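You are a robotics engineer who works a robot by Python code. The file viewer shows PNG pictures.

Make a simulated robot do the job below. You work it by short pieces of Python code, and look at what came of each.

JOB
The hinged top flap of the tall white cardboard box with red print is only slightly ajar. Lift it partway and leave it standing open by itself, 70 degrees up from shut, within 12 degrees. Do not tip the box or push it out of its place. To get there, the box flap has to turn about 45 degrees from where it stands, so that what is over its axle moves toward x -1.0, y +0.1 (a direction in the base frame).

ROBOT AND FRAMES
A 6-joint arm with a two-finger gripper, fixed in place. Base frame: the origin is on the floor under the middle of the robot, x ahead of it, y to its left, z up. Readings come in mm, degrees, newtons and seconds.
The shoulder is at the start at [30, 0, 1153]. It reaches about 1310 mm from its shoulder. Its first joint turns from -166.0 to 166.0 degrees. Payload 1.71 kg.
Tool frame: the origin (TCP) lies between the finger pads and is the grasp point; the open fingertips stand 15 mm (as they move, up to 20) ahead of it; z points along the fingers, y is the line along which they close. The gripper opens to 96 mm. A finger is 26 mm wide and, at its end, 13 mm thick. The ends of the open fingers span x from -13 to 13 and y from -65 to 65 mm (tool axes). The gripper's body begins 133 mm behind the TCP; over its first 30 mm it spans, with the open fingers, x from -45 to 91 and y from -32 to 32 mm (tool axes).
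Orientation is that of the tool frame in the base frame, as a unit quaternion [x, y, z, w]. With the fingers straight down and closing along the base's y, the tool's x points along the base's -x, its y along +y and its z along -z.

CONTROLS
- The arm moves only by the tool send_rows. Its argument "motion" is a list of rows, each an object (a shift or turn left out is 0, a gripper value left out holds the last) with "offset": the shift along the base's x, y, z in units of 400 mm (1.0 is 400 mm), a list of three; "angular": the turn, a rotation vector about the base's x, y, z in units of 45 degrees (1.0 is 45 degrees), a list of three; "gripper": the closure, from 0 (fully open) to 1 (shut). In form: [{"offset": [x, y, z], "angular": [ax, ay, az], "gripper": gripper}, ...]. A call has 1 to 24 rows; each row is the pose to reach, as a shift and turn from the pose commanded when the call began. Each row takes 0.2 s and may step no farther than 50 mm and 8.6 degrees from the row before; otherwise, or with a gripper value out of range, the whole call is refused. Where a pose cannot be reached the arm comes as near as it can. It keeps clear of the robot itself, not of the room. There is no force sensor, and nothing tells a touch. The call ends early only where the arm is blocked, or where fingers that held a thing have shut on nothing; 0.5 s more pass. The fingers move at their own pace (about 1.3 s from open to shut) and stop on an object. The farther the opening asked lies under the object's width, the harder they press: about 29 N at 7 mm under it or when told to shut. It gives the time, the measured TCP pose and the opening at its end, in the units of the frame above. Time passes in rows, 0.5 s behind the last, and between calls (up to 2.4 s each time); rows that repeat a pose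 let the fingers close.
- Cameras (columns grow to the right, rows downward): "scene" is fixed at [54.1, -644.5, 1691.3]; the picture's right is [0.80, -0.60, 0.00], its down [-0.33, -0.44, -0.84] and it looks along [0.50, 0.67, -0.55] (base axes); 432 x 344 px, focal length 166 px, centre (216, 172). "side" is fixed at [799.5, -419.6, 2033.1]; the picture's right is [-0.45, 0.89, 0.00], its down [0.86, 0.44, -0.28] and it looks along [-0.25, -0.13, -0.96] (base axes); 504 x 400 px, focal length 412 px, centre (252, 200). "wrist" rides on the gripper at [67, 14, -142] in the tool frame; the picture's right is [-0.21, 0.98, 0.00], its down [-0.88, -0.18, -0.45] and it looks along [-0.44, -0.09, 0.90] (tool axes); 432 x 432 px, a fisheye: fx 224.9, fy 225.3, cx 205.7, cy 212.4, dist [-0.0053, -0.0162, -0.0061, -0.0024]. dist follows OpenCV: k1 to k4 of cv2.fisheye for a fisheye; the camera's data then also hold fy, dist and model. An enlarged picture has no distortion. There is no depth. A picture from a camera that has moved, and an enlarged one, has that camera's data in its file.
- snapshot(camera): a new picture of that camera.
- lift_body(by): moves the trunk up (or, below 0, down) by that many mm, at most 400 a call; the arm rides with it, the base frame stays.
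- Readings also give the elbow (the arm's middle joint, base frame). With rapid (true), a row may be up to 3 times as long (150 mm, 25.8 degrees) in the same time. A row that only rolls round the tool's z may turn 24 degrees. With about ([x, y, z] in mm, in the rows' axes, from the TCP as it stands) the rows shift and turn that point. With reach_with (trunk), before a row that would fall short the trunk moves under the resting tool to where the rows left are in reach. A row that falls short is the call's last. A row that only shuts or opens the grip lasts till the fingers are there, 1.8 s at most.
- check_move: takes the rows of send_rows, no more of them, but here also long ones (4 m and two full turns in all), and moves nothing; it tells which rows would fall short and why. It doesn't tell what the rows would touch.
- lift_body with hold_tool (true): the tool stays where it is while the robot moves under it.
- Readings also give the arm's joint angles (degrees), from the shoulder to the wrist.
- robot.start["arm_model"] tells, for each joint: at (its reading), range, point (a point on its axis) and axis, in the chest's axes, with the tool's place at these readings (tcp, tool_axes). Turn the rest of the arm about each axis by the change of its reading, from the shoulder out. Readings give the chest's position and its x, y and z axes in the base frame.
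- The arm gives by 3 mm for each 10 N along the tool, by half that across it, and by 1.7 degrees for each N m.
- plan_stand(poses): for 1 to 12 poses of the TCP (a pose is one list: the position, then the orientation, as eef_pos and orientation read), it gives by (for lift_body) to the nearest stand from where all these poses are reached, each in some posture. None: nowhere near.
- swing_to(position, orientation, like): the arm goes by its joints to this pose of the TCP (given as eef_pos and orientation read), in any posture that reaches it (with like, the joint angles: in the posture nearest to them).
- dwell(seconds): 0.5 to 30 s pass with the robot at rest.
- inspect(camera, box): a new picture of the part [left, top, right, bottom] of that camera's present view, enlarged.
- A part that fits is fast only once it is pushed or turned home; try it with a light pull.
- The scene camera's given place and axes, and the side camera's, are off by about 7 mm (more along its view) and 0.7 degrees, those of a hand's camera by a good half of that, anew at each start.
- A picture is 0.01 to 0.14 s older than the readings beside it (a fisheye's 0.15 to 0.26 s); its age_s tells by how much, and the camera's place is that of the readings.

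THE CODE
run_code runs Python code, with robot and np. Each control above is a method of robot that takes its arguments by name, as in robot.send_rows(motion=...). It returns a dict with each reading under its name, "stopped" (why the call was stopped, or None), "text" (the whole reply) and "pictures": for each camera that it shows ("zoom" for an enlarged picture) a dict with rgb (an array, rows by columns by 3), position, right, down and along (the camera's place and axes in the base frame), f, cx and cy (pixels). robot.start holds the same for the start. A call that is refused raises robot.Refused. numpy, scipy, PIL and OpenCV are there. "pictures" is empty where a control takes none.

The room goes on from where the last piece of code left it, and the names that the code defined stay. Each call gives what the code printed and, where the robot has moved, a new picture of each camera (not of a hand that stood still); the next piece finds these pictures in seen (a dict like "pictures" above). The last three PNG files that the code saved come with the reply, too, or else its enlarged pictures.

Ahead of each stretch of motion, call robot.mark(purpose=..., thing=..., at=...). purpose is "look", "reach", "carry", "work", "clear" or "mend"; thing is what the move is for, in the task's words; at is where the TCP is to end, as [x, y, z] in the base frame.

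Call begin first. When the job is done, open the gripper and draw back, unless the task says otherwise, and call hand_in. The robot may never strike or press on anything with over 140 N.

Request:
begin()

```text
The code runs in /workdir/runs/start0.
t: 0.0
eef_pos: [284.7, -453.1, 1418.7]
orientation: [0.0, 1.0, 0.0, -0.001]
opening: 96.0
joint angles: [63.2, -6.0, 0.0, 86.8, 0.7, 89.5, -63.2]
elbow: [7.4, 46.7, 1650.0]
trunk travel left (down, up): [-320.0, 70.0]
chest position: [17.3, -0.1, 1152.4]
chest axes: [[0.9999, -0.0001, -0.0155], [0.0001, 1.0, 0.0], [0.0155, 0.0, 0.9999]]
at 0 s; pictures: scene, wrist, side
```

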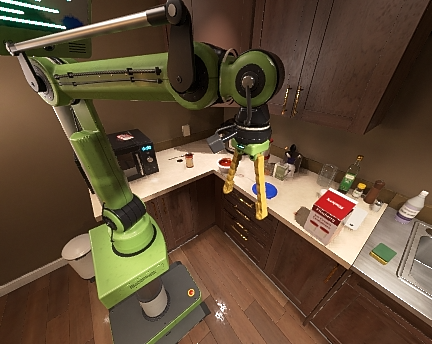

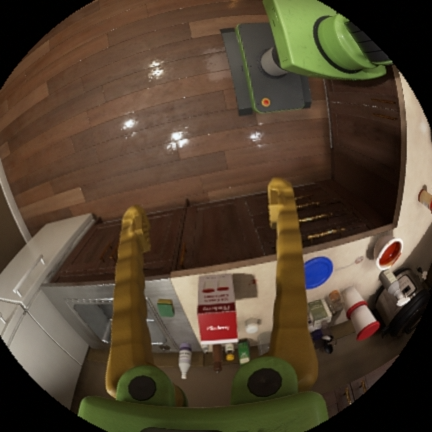

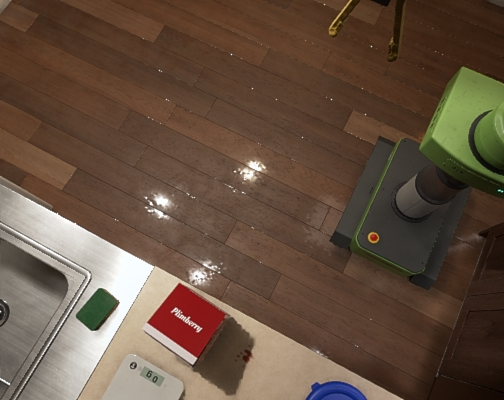

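```python
from PIL import Image
import json
print({k:v for k,v in robot.start.items() if k!='pictures'})
for k,v in robot.start['pictures'].items():
    print(k,{a:b for a,b in v.items() if a!='rgb'})
z1=robot.inspect(camera='scene',box=[290,175,374,255])['pictures']['zoom']
z2=robot.inspect(camera='side',box=[130,270,250,380])['pictures']['zoom']
z3=robot.inspect(camera='wrist',box=[175,265,265,355])['pictures']['zoom']
for z in (z1,z2,z3):
    print(z['rgb'].shape,{a:b for a,b in z.items() if a!='rgb'})
```

```text
{'stopped': None, 'text': 't: 0.0\neef_pos: [284.7, -453.1, 1418.7]\norientation: [0.0, 1.0, 0.0, -0.001]\nopening: 96.0\njoint angles: [63.2, -6.0, 0.0, 86.8, 0.7, 89.5, -63.2]\nelbow: [7.4, 46.7, 1650.0]\ntrunk travel left (down, up): [-320.0, 70.0]\nchest position: [17.3, -0.1, 1152.4]\nchest axes: [[0.9999, -0.0001, -0.0155], [0.0001, 1.0, 0.0], [0.0155, 0.0, 0.9999]]', 't': 0.0, 'eef_pos': [284.7, -453.1, 1418.7], 'orientation': [0.0, 1.0, 0.0, -0.001], 'opening': 96.0, 'joint angles': [63.2, -6.0, 0.0, 86.8, 0.7, 89.5, -63.2], 'elbow': [7.4, 46.7, 1650.0], 'trunk travel left (down, up)': [-320.0, 70.0], 'chest position': [17.3, -0.1, 1152.4], 'chest axes': [[0.9999, -0.0001, -0.0155], [0.0001, 1.0, 0.0], [0.0155, 0.0, 0.9999]], 'arm_model': {'at': [63.16, -6.01, 0.0, 86.76, 0.69, 89.53, -63.16], 'range': [[-164.0, 164.0], [-52.0, 84.0], [0.0, 0.0], [28.0, 167.0], [-164.0, 164.0], [-115.0, 115.0], [-172.0, 172.0]], 'point': [[14.9, 0.0, -177.4], [12.1, 0.0, 0.6], [2.7, 14.0, 149.4], [-19.2, 46.7, 496.6], [188.0, -363.8, 525.9], [233.2, -453.1, 526.6], [235.1, -453.2, 461.7]], 'axis': [[0.0155, 0.0, -0.9999], [0.0, 0.0, 0.0], [0.0, 0.0, 0.0], [0.0, 0.0, 0.0], [0.4514, -0.8923, 0.007], [0.8919, 0.4514, 0.0259], [0.03, -0.0018, -0.9996]], 'slides': [False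, False, False, False, False, False, False], 'tcp': [240.7, -453.5, 274.8], 'tool_axes': [[-0.9996, 0.0002, -0.03], [0.0002, 1.0, -0.0018], [0.03, -0.0018, -0.9996]]}}
scene {'position': array([  54.1, -644.5, 1691.3]), 'right': array([ 0.7981, -0.6025,  0.    ]), 'down': array([-0.3313, -0.4388, -0.8353]), 'along': array([ 0.5033,  0.6666, -0.5498]), 'f': 166.0, 'cx': 216.0, 'cy': 172.0, 'age_s': 0.03}
wrist {'position': array([ 218. , -438.9, 1561.1]), 'right': array([ 2.065e-01,  9.784e-01, -8.000e-04]), 'down': array([ 0.8762, -0.1846,  0.4451]), 'along': array([ 0.4354, -0.0926, -0.8955]), 'f': 224.9, 'cx': 205.7, 'cy': 212.4, 'fy': 225.3, 'dist': array([-0.0053, -0.0162, -0.0061, -0.0024]), 'model': 'fisheye', 'age_s': 0.184}
side {'position': array([ 799.5, -419.6, 2033.1]), 'right': array([-0.4543,  0.8908,  0.    ]), 'down': array([ 0.8551,  0.4361, -0.2805]), 'along': array([-0.2499, -0.1274, -0.9599]), 'f': 412.5, 'cx': 252.0, 'cy': 200.0, 'age_s': 0.033}
(344, 432, 3) {'position': array([  54.1, -644.5, 1691.3]), 'right': array([ 0.7981, -0.6025,  0.    ]), 'down': array([-0.3313, -0.4388, -0.8353]), 'along': array([ 0.5033,  0.6666, -0.5498]), 'f': 713.6, 'cx': -282.8, 'cy': -12.9, 'age_s': 0.03}
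(400, 504, 3) {'position': array([ 799.5, -419.6, 2033.1]), 'right': array([-0.4543,  0.8908,  0.    ]), 'down': array([ 0.8551,  0.4361, -0.2805]), 'along': array([-0.2499, -0.1274, -0.9599]), 'f': 1500.1, 'cx': 477.5, 'cy': -254.5, 'age_s': 0.033}
(432, 432, 3) {'position': array([ 218. , -438.9, 1561.1]), 'right': array([ 2.065e-01,  9.784e-01, -8.000e-04]), 'down': array([ 0.8762, -0.1846,  0.4451]), 'along': array([ 0.4354, -0.0926, -0.8955]), 'f': 824.1, 'cx': 151.2, 'cy': -196.6, 'age_s': 0.184}
at 0 s; pictures: 002_zoom.png, 003_zoom.png, 004_zoom.png
```

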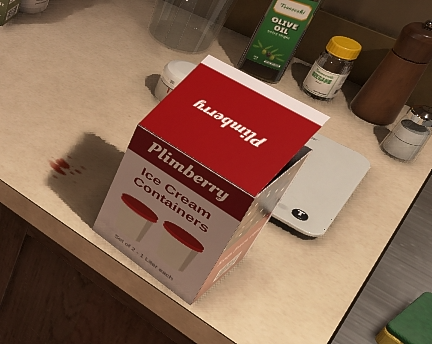

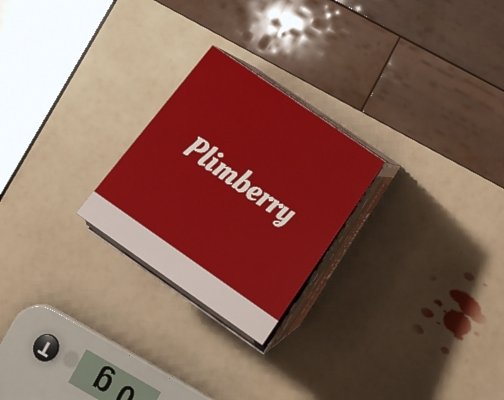

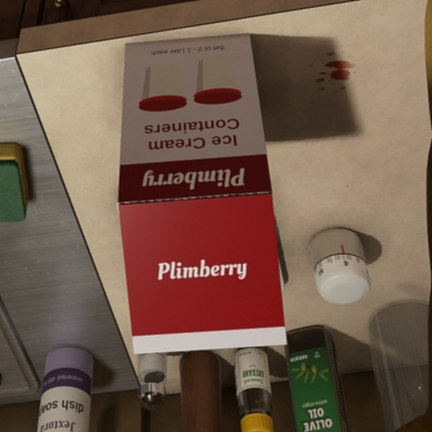

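```python
def big(z,name,s=2.5):
    im=Image.fromarray(z['rgb']); im.resize((int(im.width*s),int(im.height*s)),Image.LANCZOS).save(name)
big(z1,'a1.png');big(z2,'a2.png');big(z3,'a3.png')
```

```text
at 0 s; pictures: a1.png, a2.png, a3.png
```

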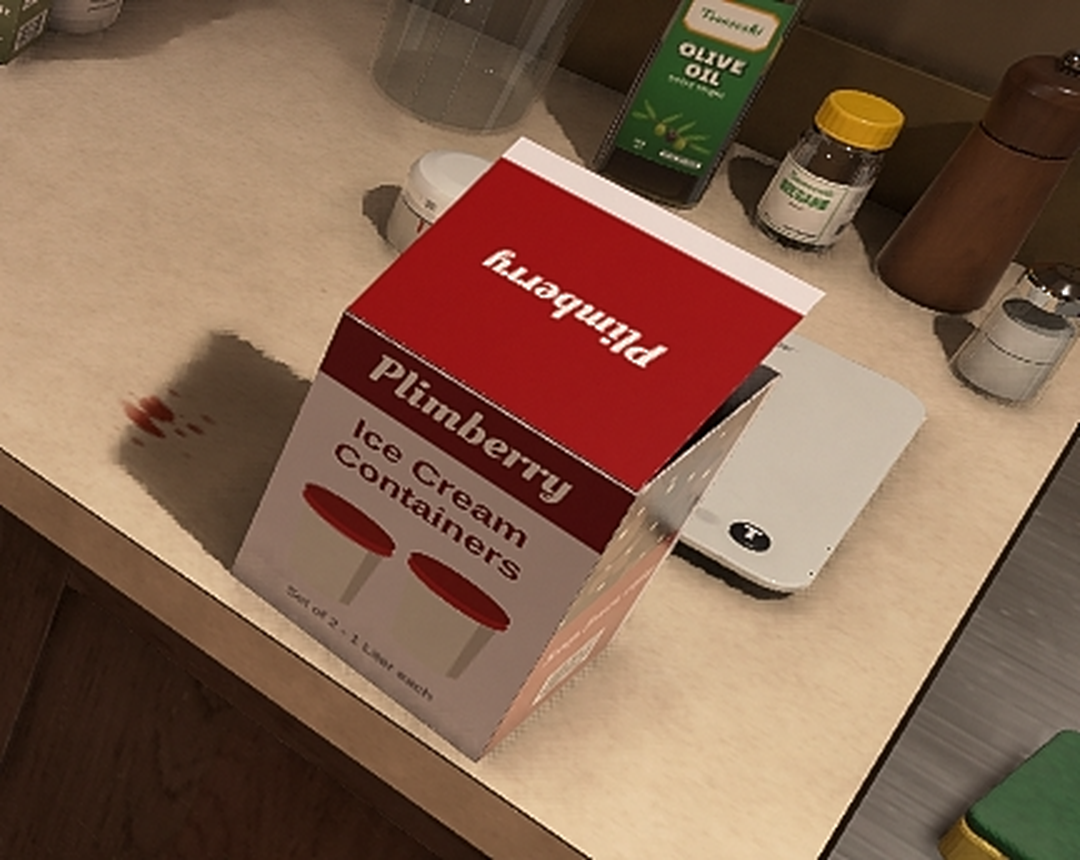

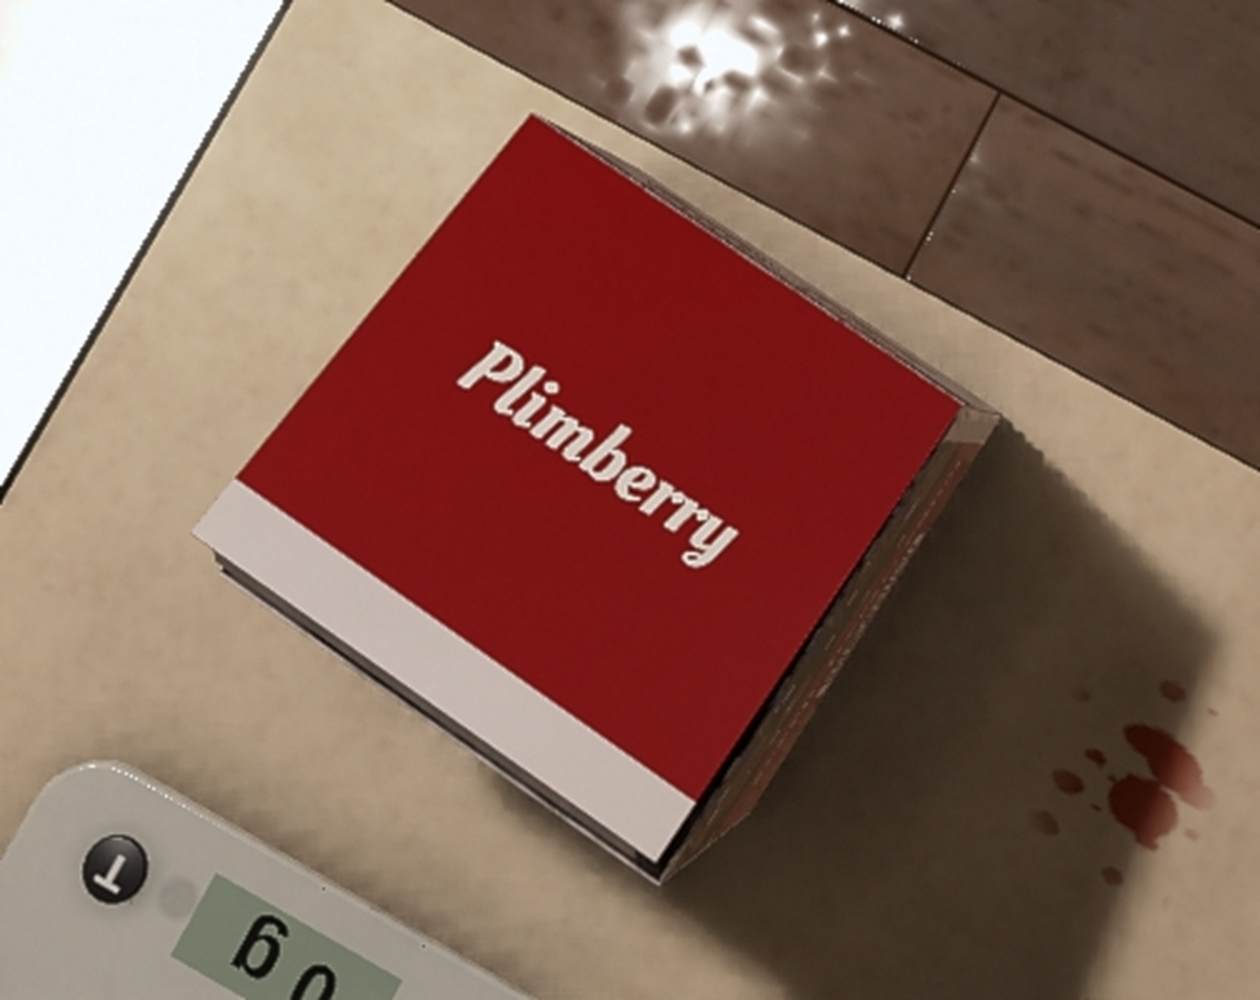

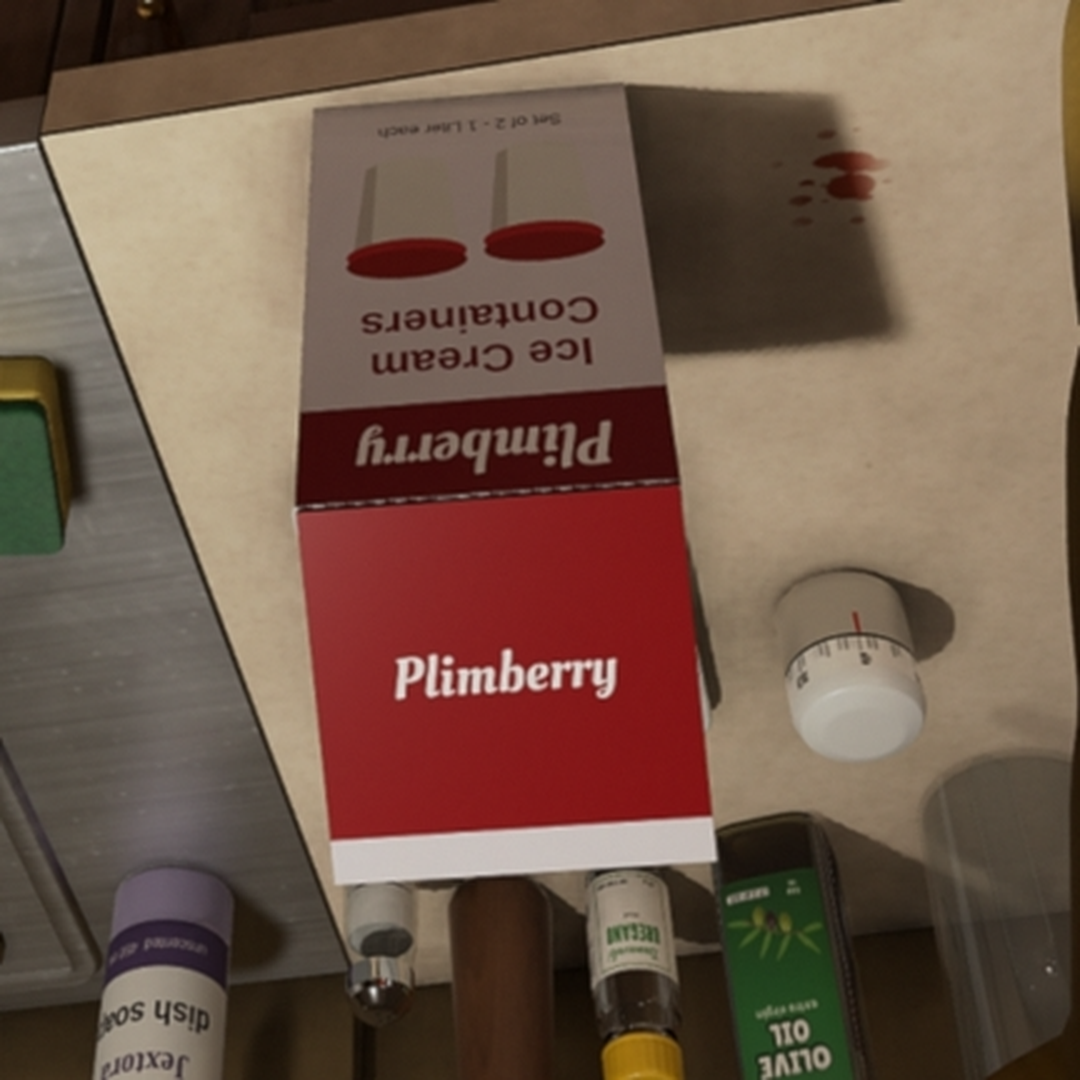

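```python
def ray(z,p,s=2.5):
    u,v=p[0]/s,p[1]/s
    d=z['along']+z['right']*(u-z['cx'])/z['f']+z['down']*(v-z['cy'])/z['f']
    return np.array(z['position'],float),d/np.linalg.norm(d)
def tri(rs):
    A=np.zeros((3,3));b=np.zeros(3)
    for o,d in rs:
        M=np.eye(3)-np.outer(d,d);A+=M;b+=M@o
    p=np.linalg.solve(A,b)
    return p,[round(float(np.linalg.norm(np.cross(p-o,d))),1) for o,d in rs]
obs={'hingeL':[(347,312),(961,404),(680,484)],
'hingeR':[(637,492),(532,115),(298,511)],
'tipL':[(522,137),(659,864),(717,860)],
'tipR':[(825,294),(192,532),(335,885)],
'redL':[(502,157),(696,801),(712,815)],
'redR':[(804,317),(237,477),(331,840)],
'botL':[(232,571),(1001,415),(625,85)],
'botR':[(478,761),None,(314,109)],
'farR':[(779,374),(219,570),None],
'farL':[None,(660,884),(709,715)]}
P={}
np.set_printoptions(precision=3,suppress=True)
for k,o in obs.items():
    rs=[ray(z,p) for z,p in zip((z1,z2,z3),o) if p is not None]
    P[k],e=tri(rs);print(k,P[k].round(1),e)
for s in 'LR':
    d=P['tip'+s]-P['hinge'+s];print(d,np.linalg.norm(d),np.degrees(np.arcsin(d[2]/np.linalg.norm(d))))
print(P['hingeL']-P['hingeR'],P['tipL']-P['tipR'])
s=robot.snapshot(camera='scene')['pictures']['scene']
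zz=robot.inspect(camera='scene',box=[216,0,432,280])['pictures']['zoom'];big(zz,'b1.png',3)
zz2=robot.inspect(camera='scene',box=[190,90,300,230])['pictures']['zoom'];big(zz2,'b2.png',3)
zz3=robot.inspect(camera='wrist',box=[120,250,350,420])['pictures']['zoom'];big(zz3,'b3.png',2.5)
```

```text
hingeL [ 811.  -465.2 1101.5] [8.2, 10.1, 2.1]
hingeR [ 799.3 -590.3 1102.5] [7.8, 9.9, 3.3]
tipL [ 925.4 -475.1 1154.8] [9.5, 10.3, 2.4]
tipR [ 912.8 -601.1 1156.1] [9.1, 10.6, 3.5]
redL [ 911.2 -474.3 1148.9] [9.5, 10.6, 2.6]
redR [ 899.  -599.8 1149.9] [8.7, 10.4, 3.6]
botL [ 811.3 -464.3  915. ] [7.4, 10.3, 3.3]
botR [ 785.  -585.3  929.1] [1.6, 1.6]
farR [ 923.5 -602.6 1106.2] [10.0, 10.0]
farL [ 940.5 -479.1 1094.4] [8.2, 8.2]
[114.438  -9.9    53.324] 126.63929929319774 24.902307194110584
[113.598 -10.789  53.599] 126.0699946342306 25.160151397123762
[ 11.735 125.122  -1.058] [ 12.575 126.011  -1.332]
at 0 s; pictures: b1.png, b2.png, b3.png
```

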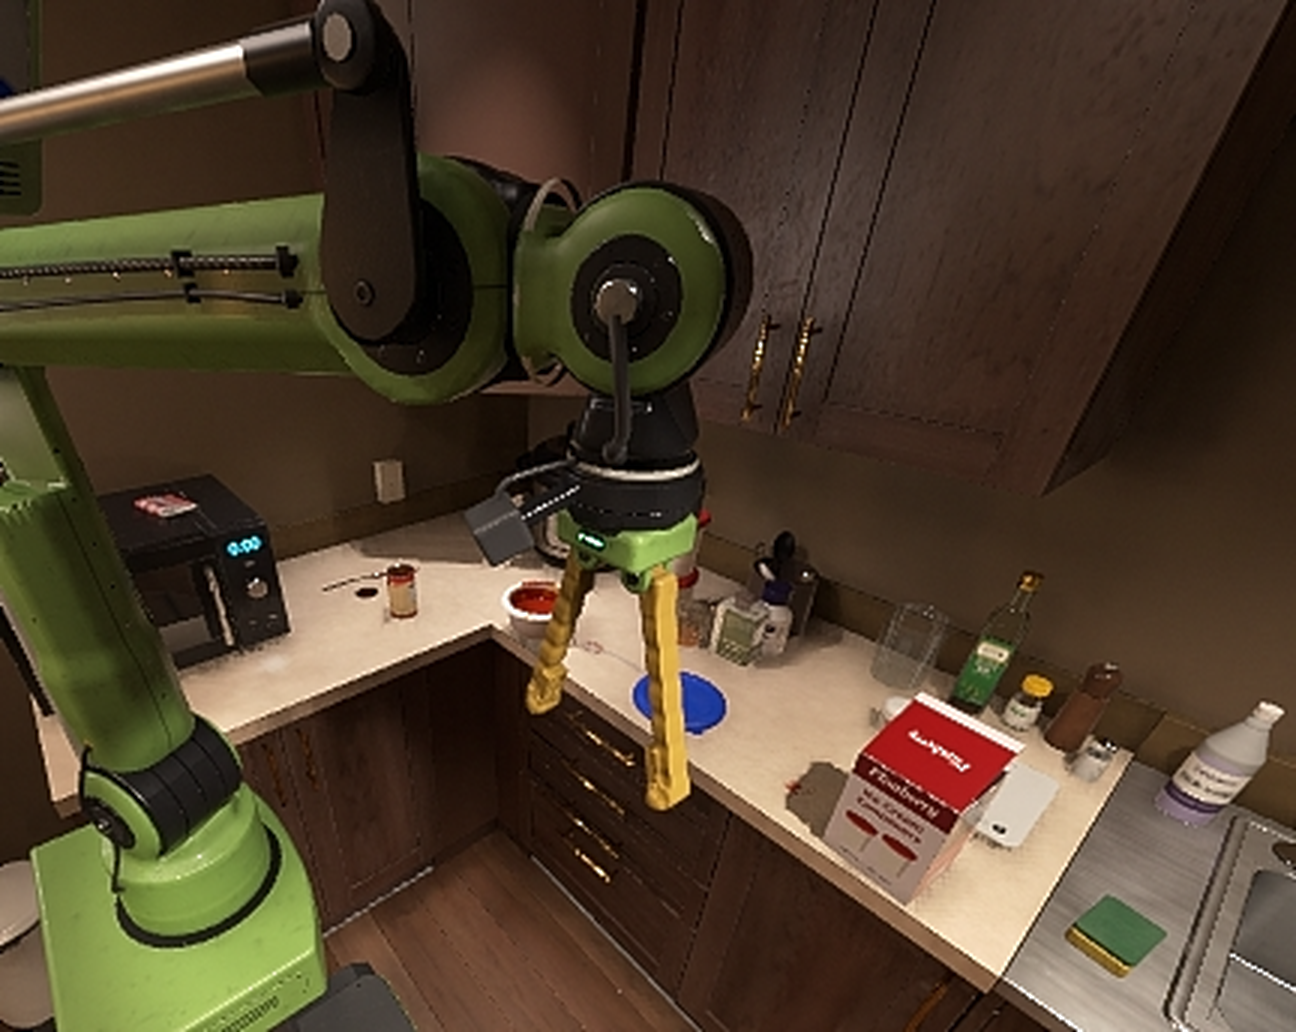

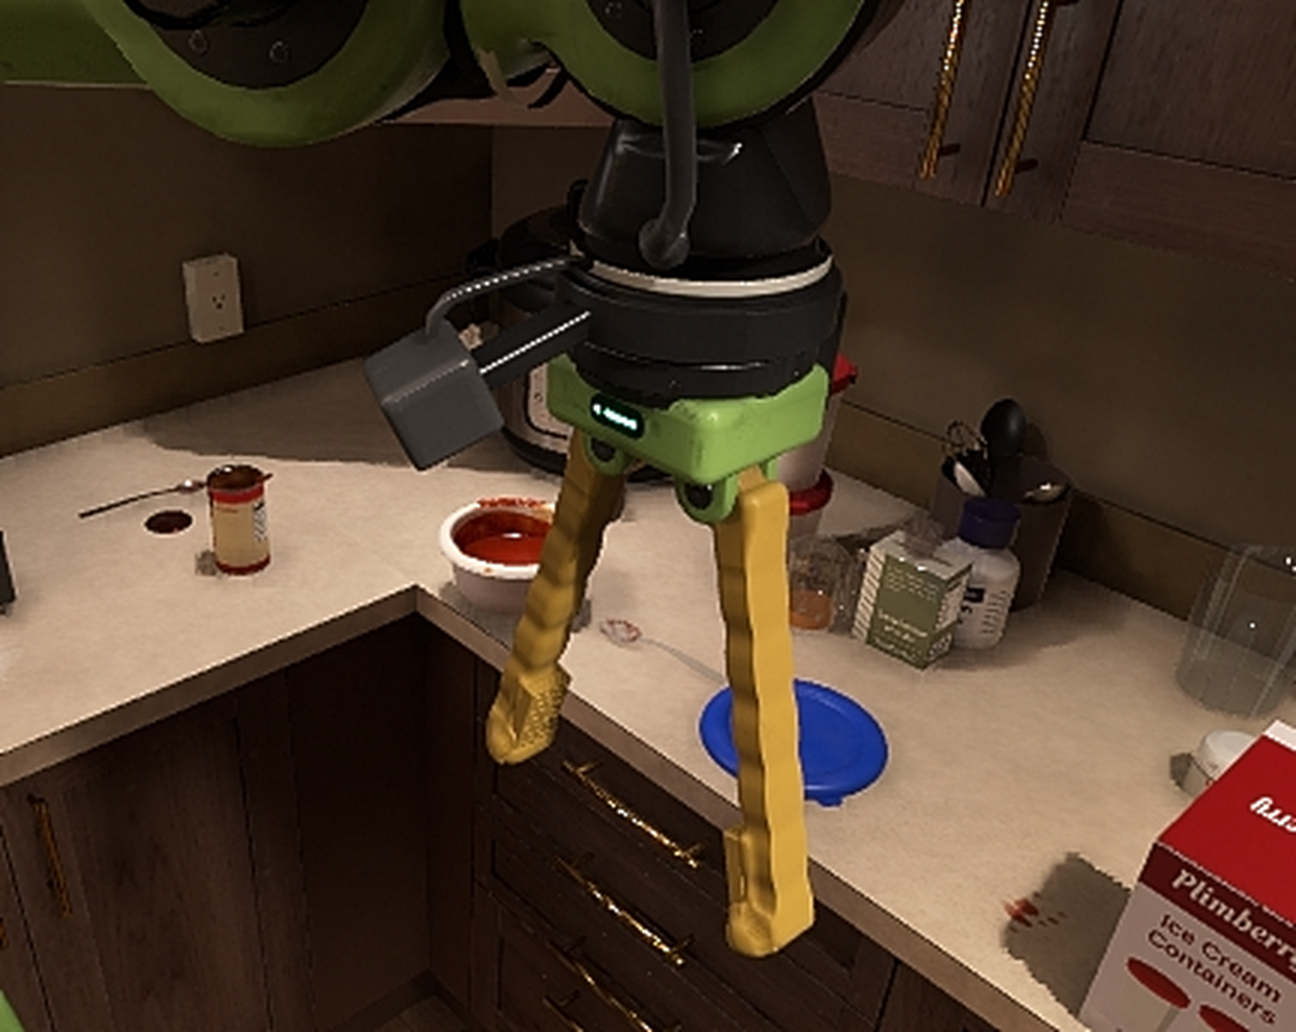

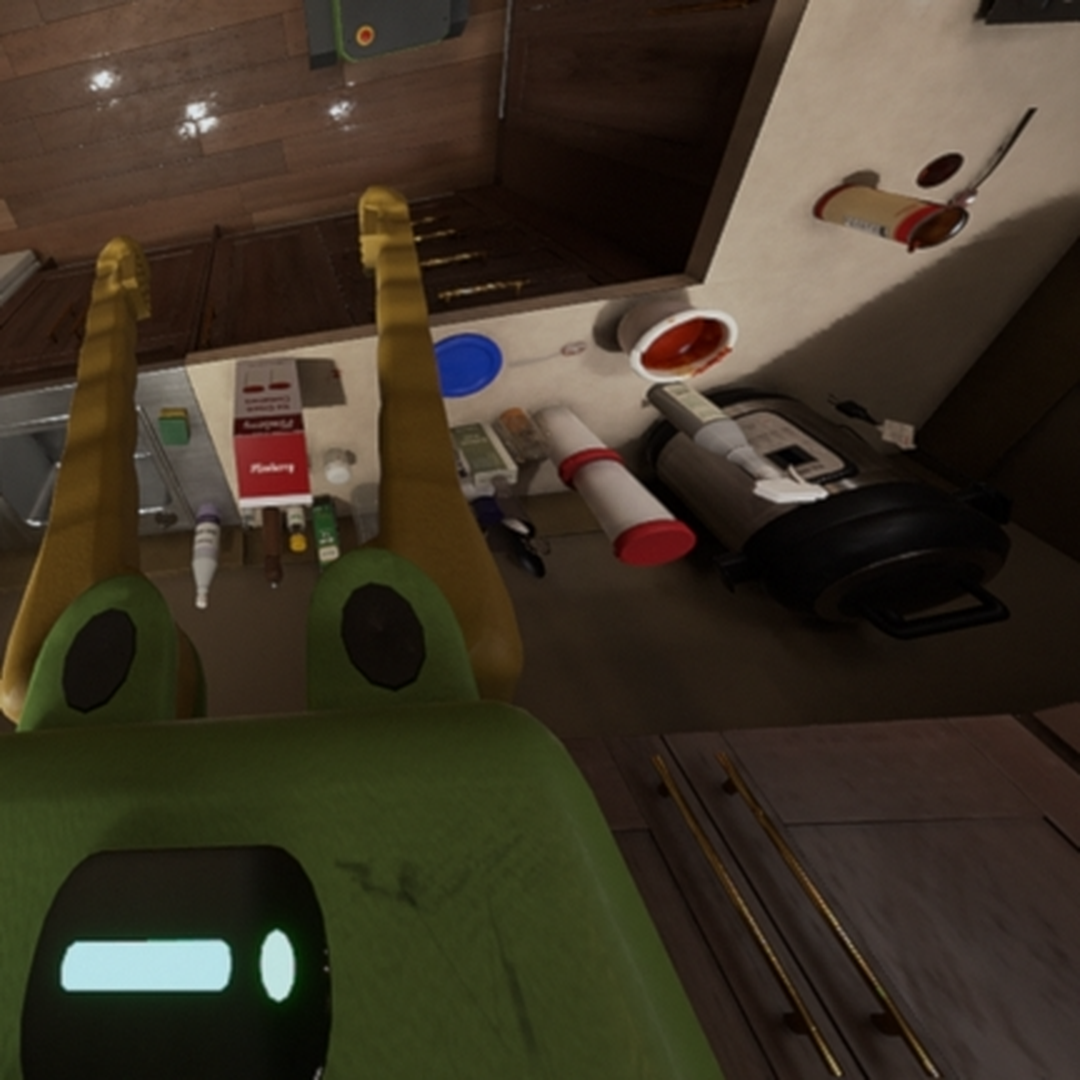

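```python
from scipy.spatial.transform import Rotation as R, Slerp
for name,p1,p3 in [('handle1 bottom',(748,420),(722,755)),('handle2 bottom',(786,425),(657,757)),('greenbox top',(740,610),(492,475)),('blue lid',(680,703),(465,365)),('timer',(897,706),(338,472)),('pepper top',(1108,665),(275,580)),('soap top',(1272,707),(202,603)),('bowl',(536,598),(684,343))]:
    print(name,*tri([ray(zz,p1,3),ray(zz3,p3,2.5)]))
def onz(r,z): o,d=r; return o+d*(z-o[2])/d[2]
print('jar base',onz(ray(zz,(897,672),3),918),'oil',onz(ray(zz,(968,700),3),918),'green',onz(ray(zz,(735,655),3),918),'wall',onz(ray(zz,(1130,750),3),918),'front',onz(ray(zz,(998,977),3),918))
H=(P['hingeL']+P['hingeR'])/2
a=np.array([0.093,0.9957,0]);a/=np.linalg.norm(a);Z=np.array([0,0,1.]);u=np.cross(a,Z)
print(H,u)
phi=np.radians(12)
tz=-a*np.cos(phi)-Z*np.sin(phi);tx=-u;ty=np.cross(tz,tx)
Rg=R.from_matrix(np.c_[tx,ty,tz])
pre=H+u*110+Z*36+a*(63+60)
p0=np.array(robot.start['eef_pos']);R0=R.from_quat(robot.start['orientation'])
def rows(p0,R0,poses):
    out=[]
    for p,Rr,g in poses:
        r={'offset':((np.array(p)-p0)/400).tolist(),'angular':((Rr*R0.inv()).as_rotvec(degrees=True)/45).tolist()}
        if g is not None:r['gripper']=float(g)
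        out.append(r)
    return out
N=22
sl=Slerp([0,1],R.concatenate([R0,Rg]))
c1=p0+np.array([230,40,-20]);c2=pre-tz*130+np.array([-60,0,70])
tt=np.linspace(0,1,500)[:,None]
B=(1-tt)**3*p0+3*(1-tt)**2*tt*c1+3*(1-tt)*tt**2*c2+tt**3*pre
S=np.r_[0,np.cumsum(np.linalg.norm(np.diff(B,axis=0),axis=1))]
w=np.minimum(1,np.minimum((np.arange(N)+0.7)/3.5,(N-np.arange(N)-0.3)/5));fr=np.cumsum(w)/w.sum()
poses=[(np.array([np.interp(f*S[-1],S,B[:,k]) for k in range(3)]),sl(min(1,f/0.92)),min(1,f*1.6)) for f in fr]
print(S[-1],w.max()/w.sum()*S[-1])
for p,_,g in poses:print(p.round(),round(g,2))
m=rows(p0,R0,poses)
print(robot.check_move(motion=m)['text'])
print(robot.plan_stand(poses=[list(pre)+list(Rg.as_quat()),list(H+u*55+Z*100+a*40)+list(Rg.as_quat())])['text'])
```

```text
handle1 bottom [1003.827  -67.152 1429.053] [3.5, 3.5]
handle2 bottom [1024.939 -123.623 1426.671] [6.2, 6.2]
greenbox top [ 978.803 -146.064 1113.815] [0.9, 0.9]
blue lid [988.482 -60.271 837.001] [3.2, 3.2]
timer [1061.257 -414.975 1021.829] [4.1, 4.1]
pepper top [1300.119 -601.669 1105.911] [8.1, 8.1]
soap top [1283.322 -768.381 1140.524] [7.4, 7.4]
bowl [ 595.453  -24.063 1219.946] [3.3, 3.3]
jar base [1340.179 -325.784  918.   ] oil [1356.95 -453.58  918.  ] green [1121.598  -83.447  918.   ] wall [1432.554 -685.336  918.   ] front [ 788.802 -697.831  918.   ]
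[ 805.119 -527.775 1101.98 ] [ 0.996 -0.093  0.   ]
737.2753274619878 40.60525013559335
[ 293. -452. 1418.] 0.02
[ 312. -448. 1416.] 0.06
[ 342. -442. 1411.] 0.13
[ 381. -434. 1404.] 0.22
[ 420. -425. 1395.] 0.3
[ 458. -416. 1385.] 0.39
[ 496. -408. 1374.] 0.48
[ 534. -399. 1361.] 0.57
[ 572. -391. 1348.] 0.66
[ 609. -384. 1334.] 0.75
[ 646. -377. 1319.] 0.83
[ 683. -370. 1303.] 0.92
[ 719. -365. 1286.] 1
[ 756. -362. 1268.] 1
[ 791. -360. 1248.] 1
[ 826. -361. 1228.] 1
[ 859. -366. 1205.] 1
[ 888. -376. 1182.] 1
[ 908. -389. 1163.] 1
[ 919. -402. 1150.] 1
[ 924. -411. 1141.] 1
[ 926. -416. 1138.] 1
every row is in reach
by: 0.0
at 0 s; pictures: scene, wrist, side
```

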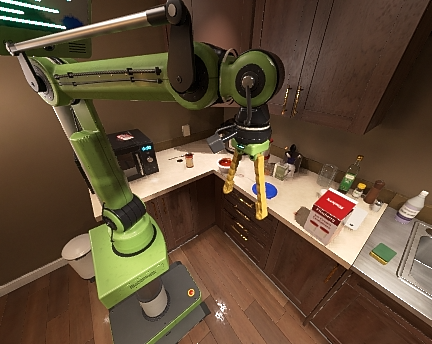

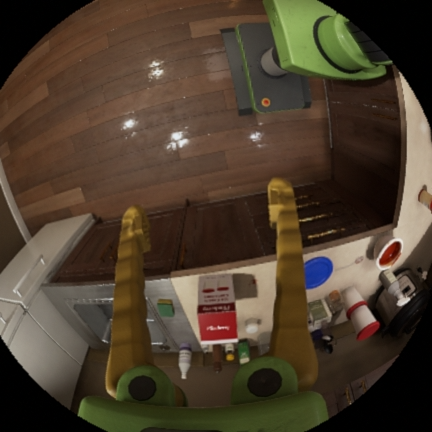

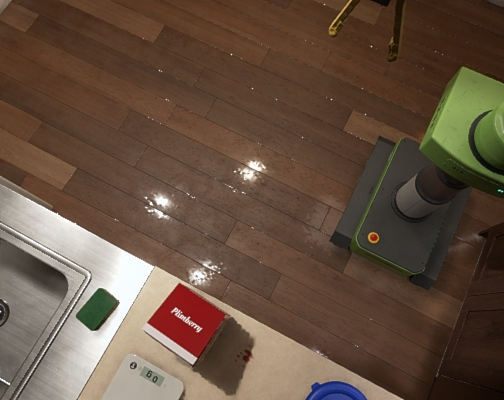

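```python
tub=onz(ray(zz3,(555,420),2.5),918);print('tubs base',tub,'green',onz(ray(zz3,(472,428),2.5),918))
assert np.linalg.norm((tub-(pre-tz*252))[:2])>220
robot.mark(purpose='reach',thing='top flap of the white cardboard box',at=pre.round(1).tolist())
r=robot.send_rows(motion=m);print(r['text'])
pc,Rc=poses[-1][0],poses[-1][1]
```

```text
tubs base [1126.986  113.506  918.   ] green [1114.949  -77.934  918.   ]
t: 5.5
eef_pos: [924.8, -415.7, 1139.0]
orientation: [0.035, 0.777, -0.628, -0.031]
opening: 0.0
joint angles: [10.7, 55.9, 0.0, 119.3, -77.8, 84.6, -0.4]
elbow: [436.9, -77.8, 1433.8]
joints allow a turn about the tool's z of: [170.0, -170.0]
trunk travel left (down, up): [-320.0, 70.0]
chest position: [17.7, -0.1, 1152.5]
chest axes: [[0.9999, -0.0001, -0.0159], [0.0001, 1.0, 0.0001], [0.0159, -0.0001, 0.9999]]
at 6 s; pictures: scene, wrist, side
```

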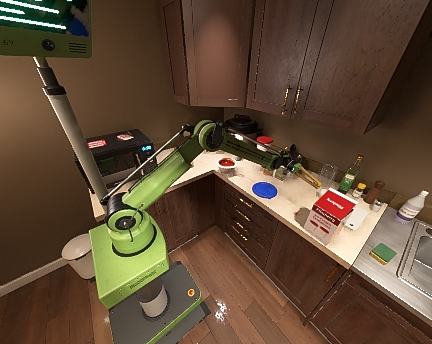

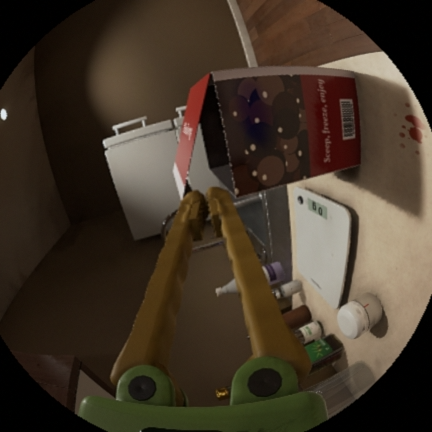

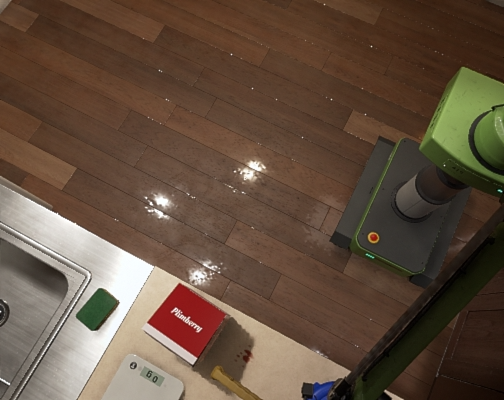

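```python
w1=robot.inspect(camera='wrist',box=[140,60,300,220])['pictures']['zoom'];big(w1,'c1.png')
s1=robot.inspect(camera='side',box=[135,275,275,400])['pictures']['zoom'];big(s1,'c2.png')
w2=robot.inspect(camera='wrist',box=[165,30,375,240])['pictures']['zoom'];big(w2,'c3.png')
r1=r
```

```text
at 6 s; pictures: c1.png, c2.png, c3.png
```

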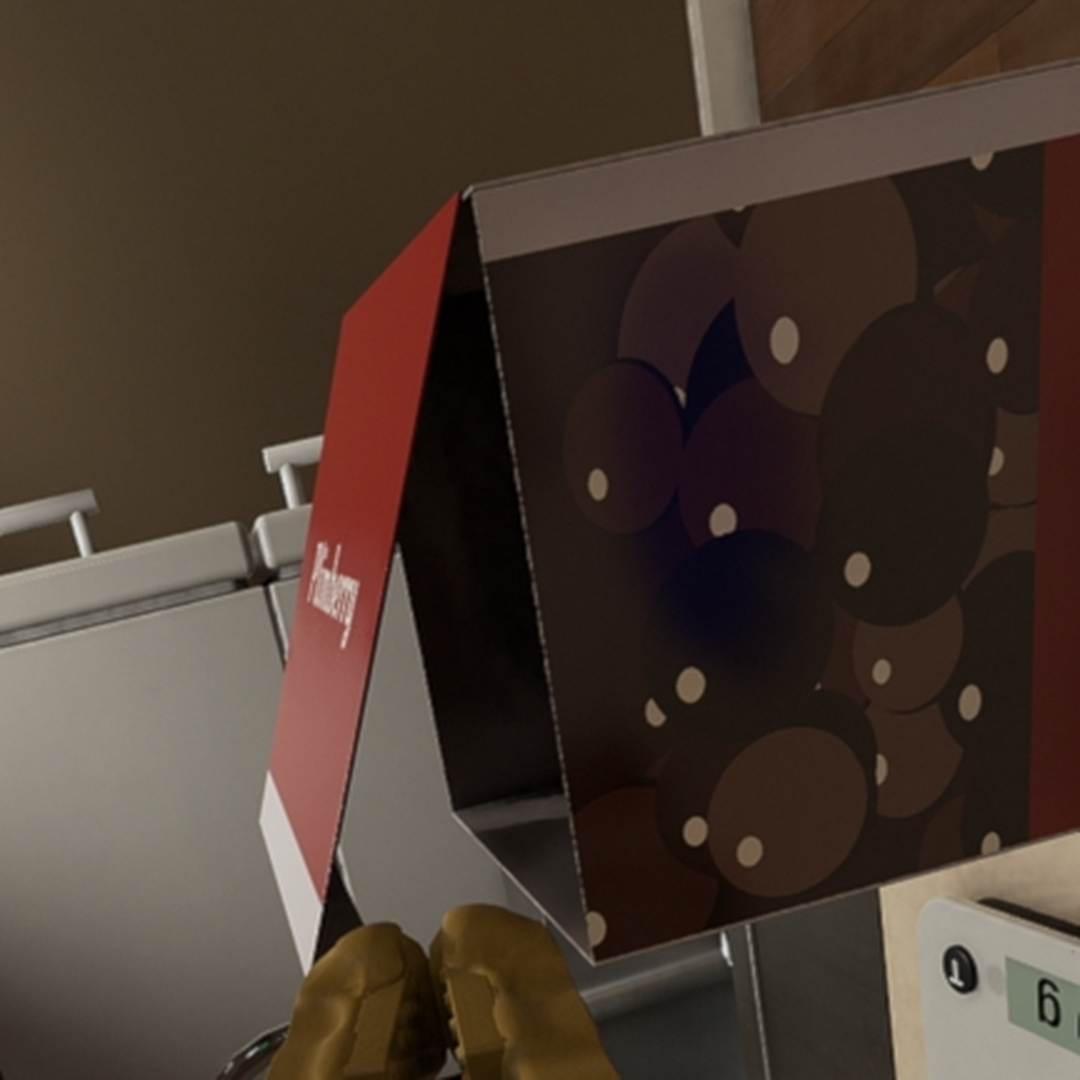

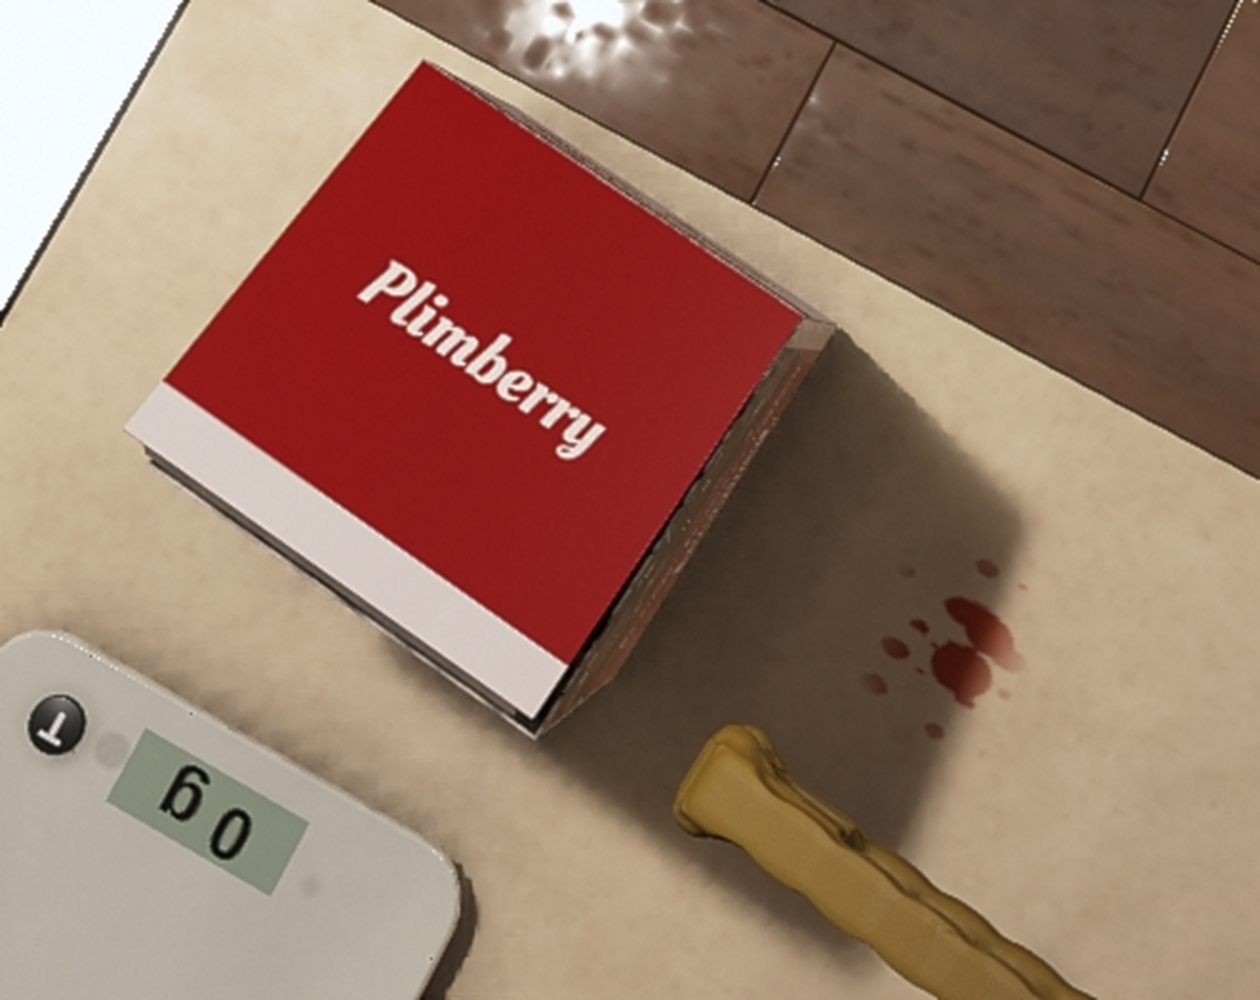

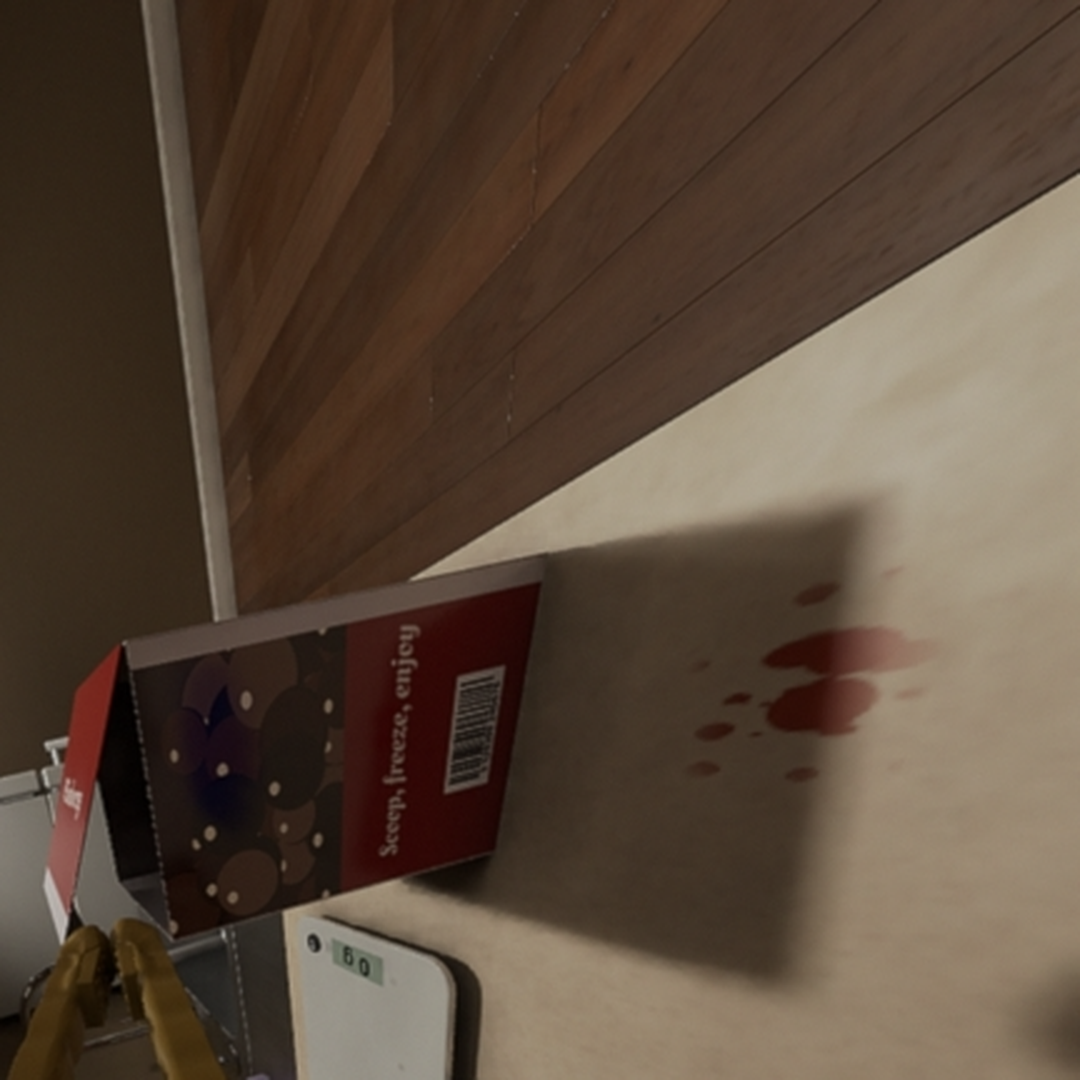

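```python
from scipy.optimize import least_squares
def model(b):
    hx,hy,hz,yaw,W,D,Ht,L,th=b
    Hh=np.array([hx,hy,hz]);uu=np.array([np.cos(yaw),np.sin(yaw),0]);aa=np.cross(Z,uu);f=uu*np.cos(th)+Z*np.sin(th)
    M={}
    for s,sg in(('L',1),('R',-1)):
        h=Hh+aa*sg*W/2
        M['hinge'+s]=h;M['tip'+s]=h+f*L;M['red'+s]=h+f*L*0.88
        M['bot'+s]=h-Z*Ht+aa*sg;M['far'+s]=h+uu*D-Z+aa*sg;M['fbot'+s]=h+uu*D-Z*Ht+aa*sg
    return M
def proj(z,p,e,s=2.5):
    A=np.array([z['right'],z['down'],z['along']])
    q=R.from_rotvec(np.radians(e[3:])).apply(A@(p-z['position'])-e[:3])
    return s*np.array([z['cx']+z['f']*q[0]/q[2],z['cy']+z['f']*q[1]/q[2]])
O=[]
for k,o in obs.items():
    for ci,(z,p) in enumerate(zip((z1,z2,z3),o)):
        if p is not None and not(k=='farL' and ci==2):O.append((z,ci,k,p,2.5))
for k,p in {'hingeL':(459,191),'hingeR':(343,318),'tipR':(260,821),'redR':(269,771),'redL':(323,903),'farL':(594,964),'farR':(453,812)}.items():O.append((w1,2,k,p,2.5))
for k,p in {'botL':(547,553),'fbotL':(493,853)}.items():O.append((w2,2,k,p,2.5))
pt=np.array(r1['eef_pos']);Rt=R.from_quat(r1['orientation'])
O.append((s1,1,pt+Rt.apply([0,-6,19]),(697,768),7))
O.append((w1,2,pt+Rt.apply([0,0,19]),(436,970),12))
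def res(x):
    M=model(x[:9]);E=x[9:].reshape(3,6);out=[]
    for z,ci,k,p,sg in O: out+=list((proj(z,M[k] if isinstance(k,str) else k,E[ci])-p)/sg)
    for ci,sc in enumerate((1,1,.55)): out+=list(E[ci]/(sc*np.array([5,5,8,.5,.5,.5])))
    return np.array(out)
x0=np.r_[H,-0.093,126,128,187,126,np.radians(25),np.zeros(18)]
sol=least_squares(res,x0,x_scale='jac');b=sol.x[:9];E=sol.x[9:].reshape(3,6)
print(b,np.degrees(b[[3,8]]));print(E);print(np.abs(sol.fun).max(),np.sqrt(np.mean(sol.fun**2)))
print(np.sqrt(np.diag(np.linalg.inv(sol.jac.T@sol.jac)))[:9])
H=b[:3];u=np.array([np.cos(b[3]),np.sin(b[3]),0]);a=np.cross(Z,u)
print('tcp in box frame',(pt-H)@u,(pt-H)@a,(pt-H)[2],'cmd-meas',pc-pt)
```

```text
[ 809.788 -529.402 1099.779   -0.095  127.49   127.885  188.685  127.781
    0.434] [-5.431 24.868]
[[-0.288 -0.297 -6.691 -0.15  -0.484 -0.554]
 [ 2.429  1.569 -7.07   0.141 -0.177  0.424]
 [ 0.372 -1.776 -5.015  0.225  0.239  0.022]]
1.4598552289498457 0.537182578874678
[1.241 1.163 1.142 0.003 0.439 0.504 0.879 0.447 0.003]
tcp in box frame 103.73376923178553 124.07711388079585 39.22148555516469 cmd-meas [ 1.281  0.162 -1.02 ]
at 6 s; pictures: none, as the robot has not moved
```

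```python
def rayc(z,p,e,s=2.5):
    A=np.array([z['right'],z['down'],z['along']])
    q=np.array([(p[0]/s-z['cx'])/z['f'],(p[1]/s-z['cy'])/z['f'],1])
    d=A.T@R.from_rotvec(np.radians(e[3:])).inv().apply(q)
    return z['position']+A.T@e[:3],d/np.linalg.norm(d)
for p in [(385,923),(345,937),(310,970),(290,1025),(268,1078),(480,905),(540,925),(570,985),(618,1078)]:
    o,d=rayc(w1,p,E[2]);o=Rt.inv().apply(o-pt);d=Rt.inv().apply(d)
    print(p,(o+d*(11-o[0])/d[0]).round(1),(o+d*(5-o[0])/d[0]).round(1))
for p in [(722,728),(675,805),(760,730),(692,835),(860,830),(780,910)]:
    o,d=rayc(s1,p,E[1]);o=Rt.inv().apply(o-pt);d=Rt.inv().apply(d)
    print(p,(o+d*(-8-o[1])/d[1]).round(1))
```

```text
(385, 923) [11.  -4.8 15.9] [ 5.  -6.9 32.2]
(345, 937) [ 11.  -10.7  13.4] [  5.  -13.4  29.5]
(310, 970) [ 11.  -15.    3.2] [  5.  -18.1  18.3]
(290, 1025) [ 11.  -15.9 -13.8] [  5.  -19.   -0.4]
(268, 1078) [ 11.  -16.9 -27.3] [  5.  -20.2 -15.3]
(480, 905) [11.   9.5 15.5] [ 5.   8.9 31.8]
(540, 925) [11.  17.4  3.2] [ 5.  17.6 18.3]
(570, 985) [ 11.   19.4 -17.7] [ 5.  19.8 -4.7]
(618, 1078) [ 11.   21.8 -41.9] [  5.   22.5 -31.4]
(722, 728) [10.2 -8.  18. ]
(675, 805) [-11.2  -8.   17.9]
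(760, 730) [15.2 -8.   9.5]
(692, 835) [-14.4  -8.   10.2]
(860, 830) [ 10.3  -8.  -25.1]
(780, 910) [-15.9  -8.  -18.5]
at 6 s; pictures: none, as the robot has not moved
```

```python
bias=pc-pt
def bp(uu,aa,zz_): return H+u*uu+a*aa+Z*zz_+bias
way=[(106,119,37.5),(109.5,108,34),(112.5,95,30.3),(114,83,27.3),(114,72,25),(114,63,23),(114,57,21.8),(114,55,21.4)]
poses=[(bp(*q),Rg,None) for q in way]
def arc(th):
    rr=109+5*(th-21)/50
    return (rr*np.cos(np.radians(th))+12,55,rr*np.sin(np.radians(th))-17.5)
print(robot.check_move(motion=rows(pc,Rc,poses+[(bp(*arc(t)),Rg,None) for t in range(25,90,5)]))['text'])
robot.mark(purpose='reach',thing='underside of the box flap',at=poses[-1][0].round(1).tolist())
r=robot.send_rows(motion=rows(pc,Rc,poses));print(r['text']);pc=poses[-1][0]
def inbox(r):
    q=np.array(r['eef_pos'])-H;return np.array([q@u,q@a,q[2]])
print(inbox(r))
w3=robot.inspect(camera='wrist',box=[140,60,300,240])['pictures']['zoom'];big(w3,'d1.png',2)
s2=robot.inspect(camera='side',box=[135,275,275,400])['pictures']['zoom'];big(s2,'d2.png',2.5)
```

```text
every row is in reach
t: 7.5
eef_pos: [928.4, -485.4, 1122.2]
orientation: [0.035, 0.777, -0.628, -0.031]
opening: 0.0
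joint angles: [14.9, 59.2, 0.0, 118.4, -77.7, 80.6, -1.3]
elbow: [444.2, -111.4, 1410.0]
joints allow a turn about the tool's z of: [170.0, -170.0]
trunk travel left (down, up): [-320.0, 70.0]
chest position: [17.7, -0.2, 1152.5]
chest axes: [[0.9999, -0.0001, -0.0159], [0.0001, 1.0, 0.0002], [0.0159, -0.0002, 0.9999]]
[113.914  55.031  22.421]
at 8 s; pictures: scene, wrist, side, d1.png, d2.png
```

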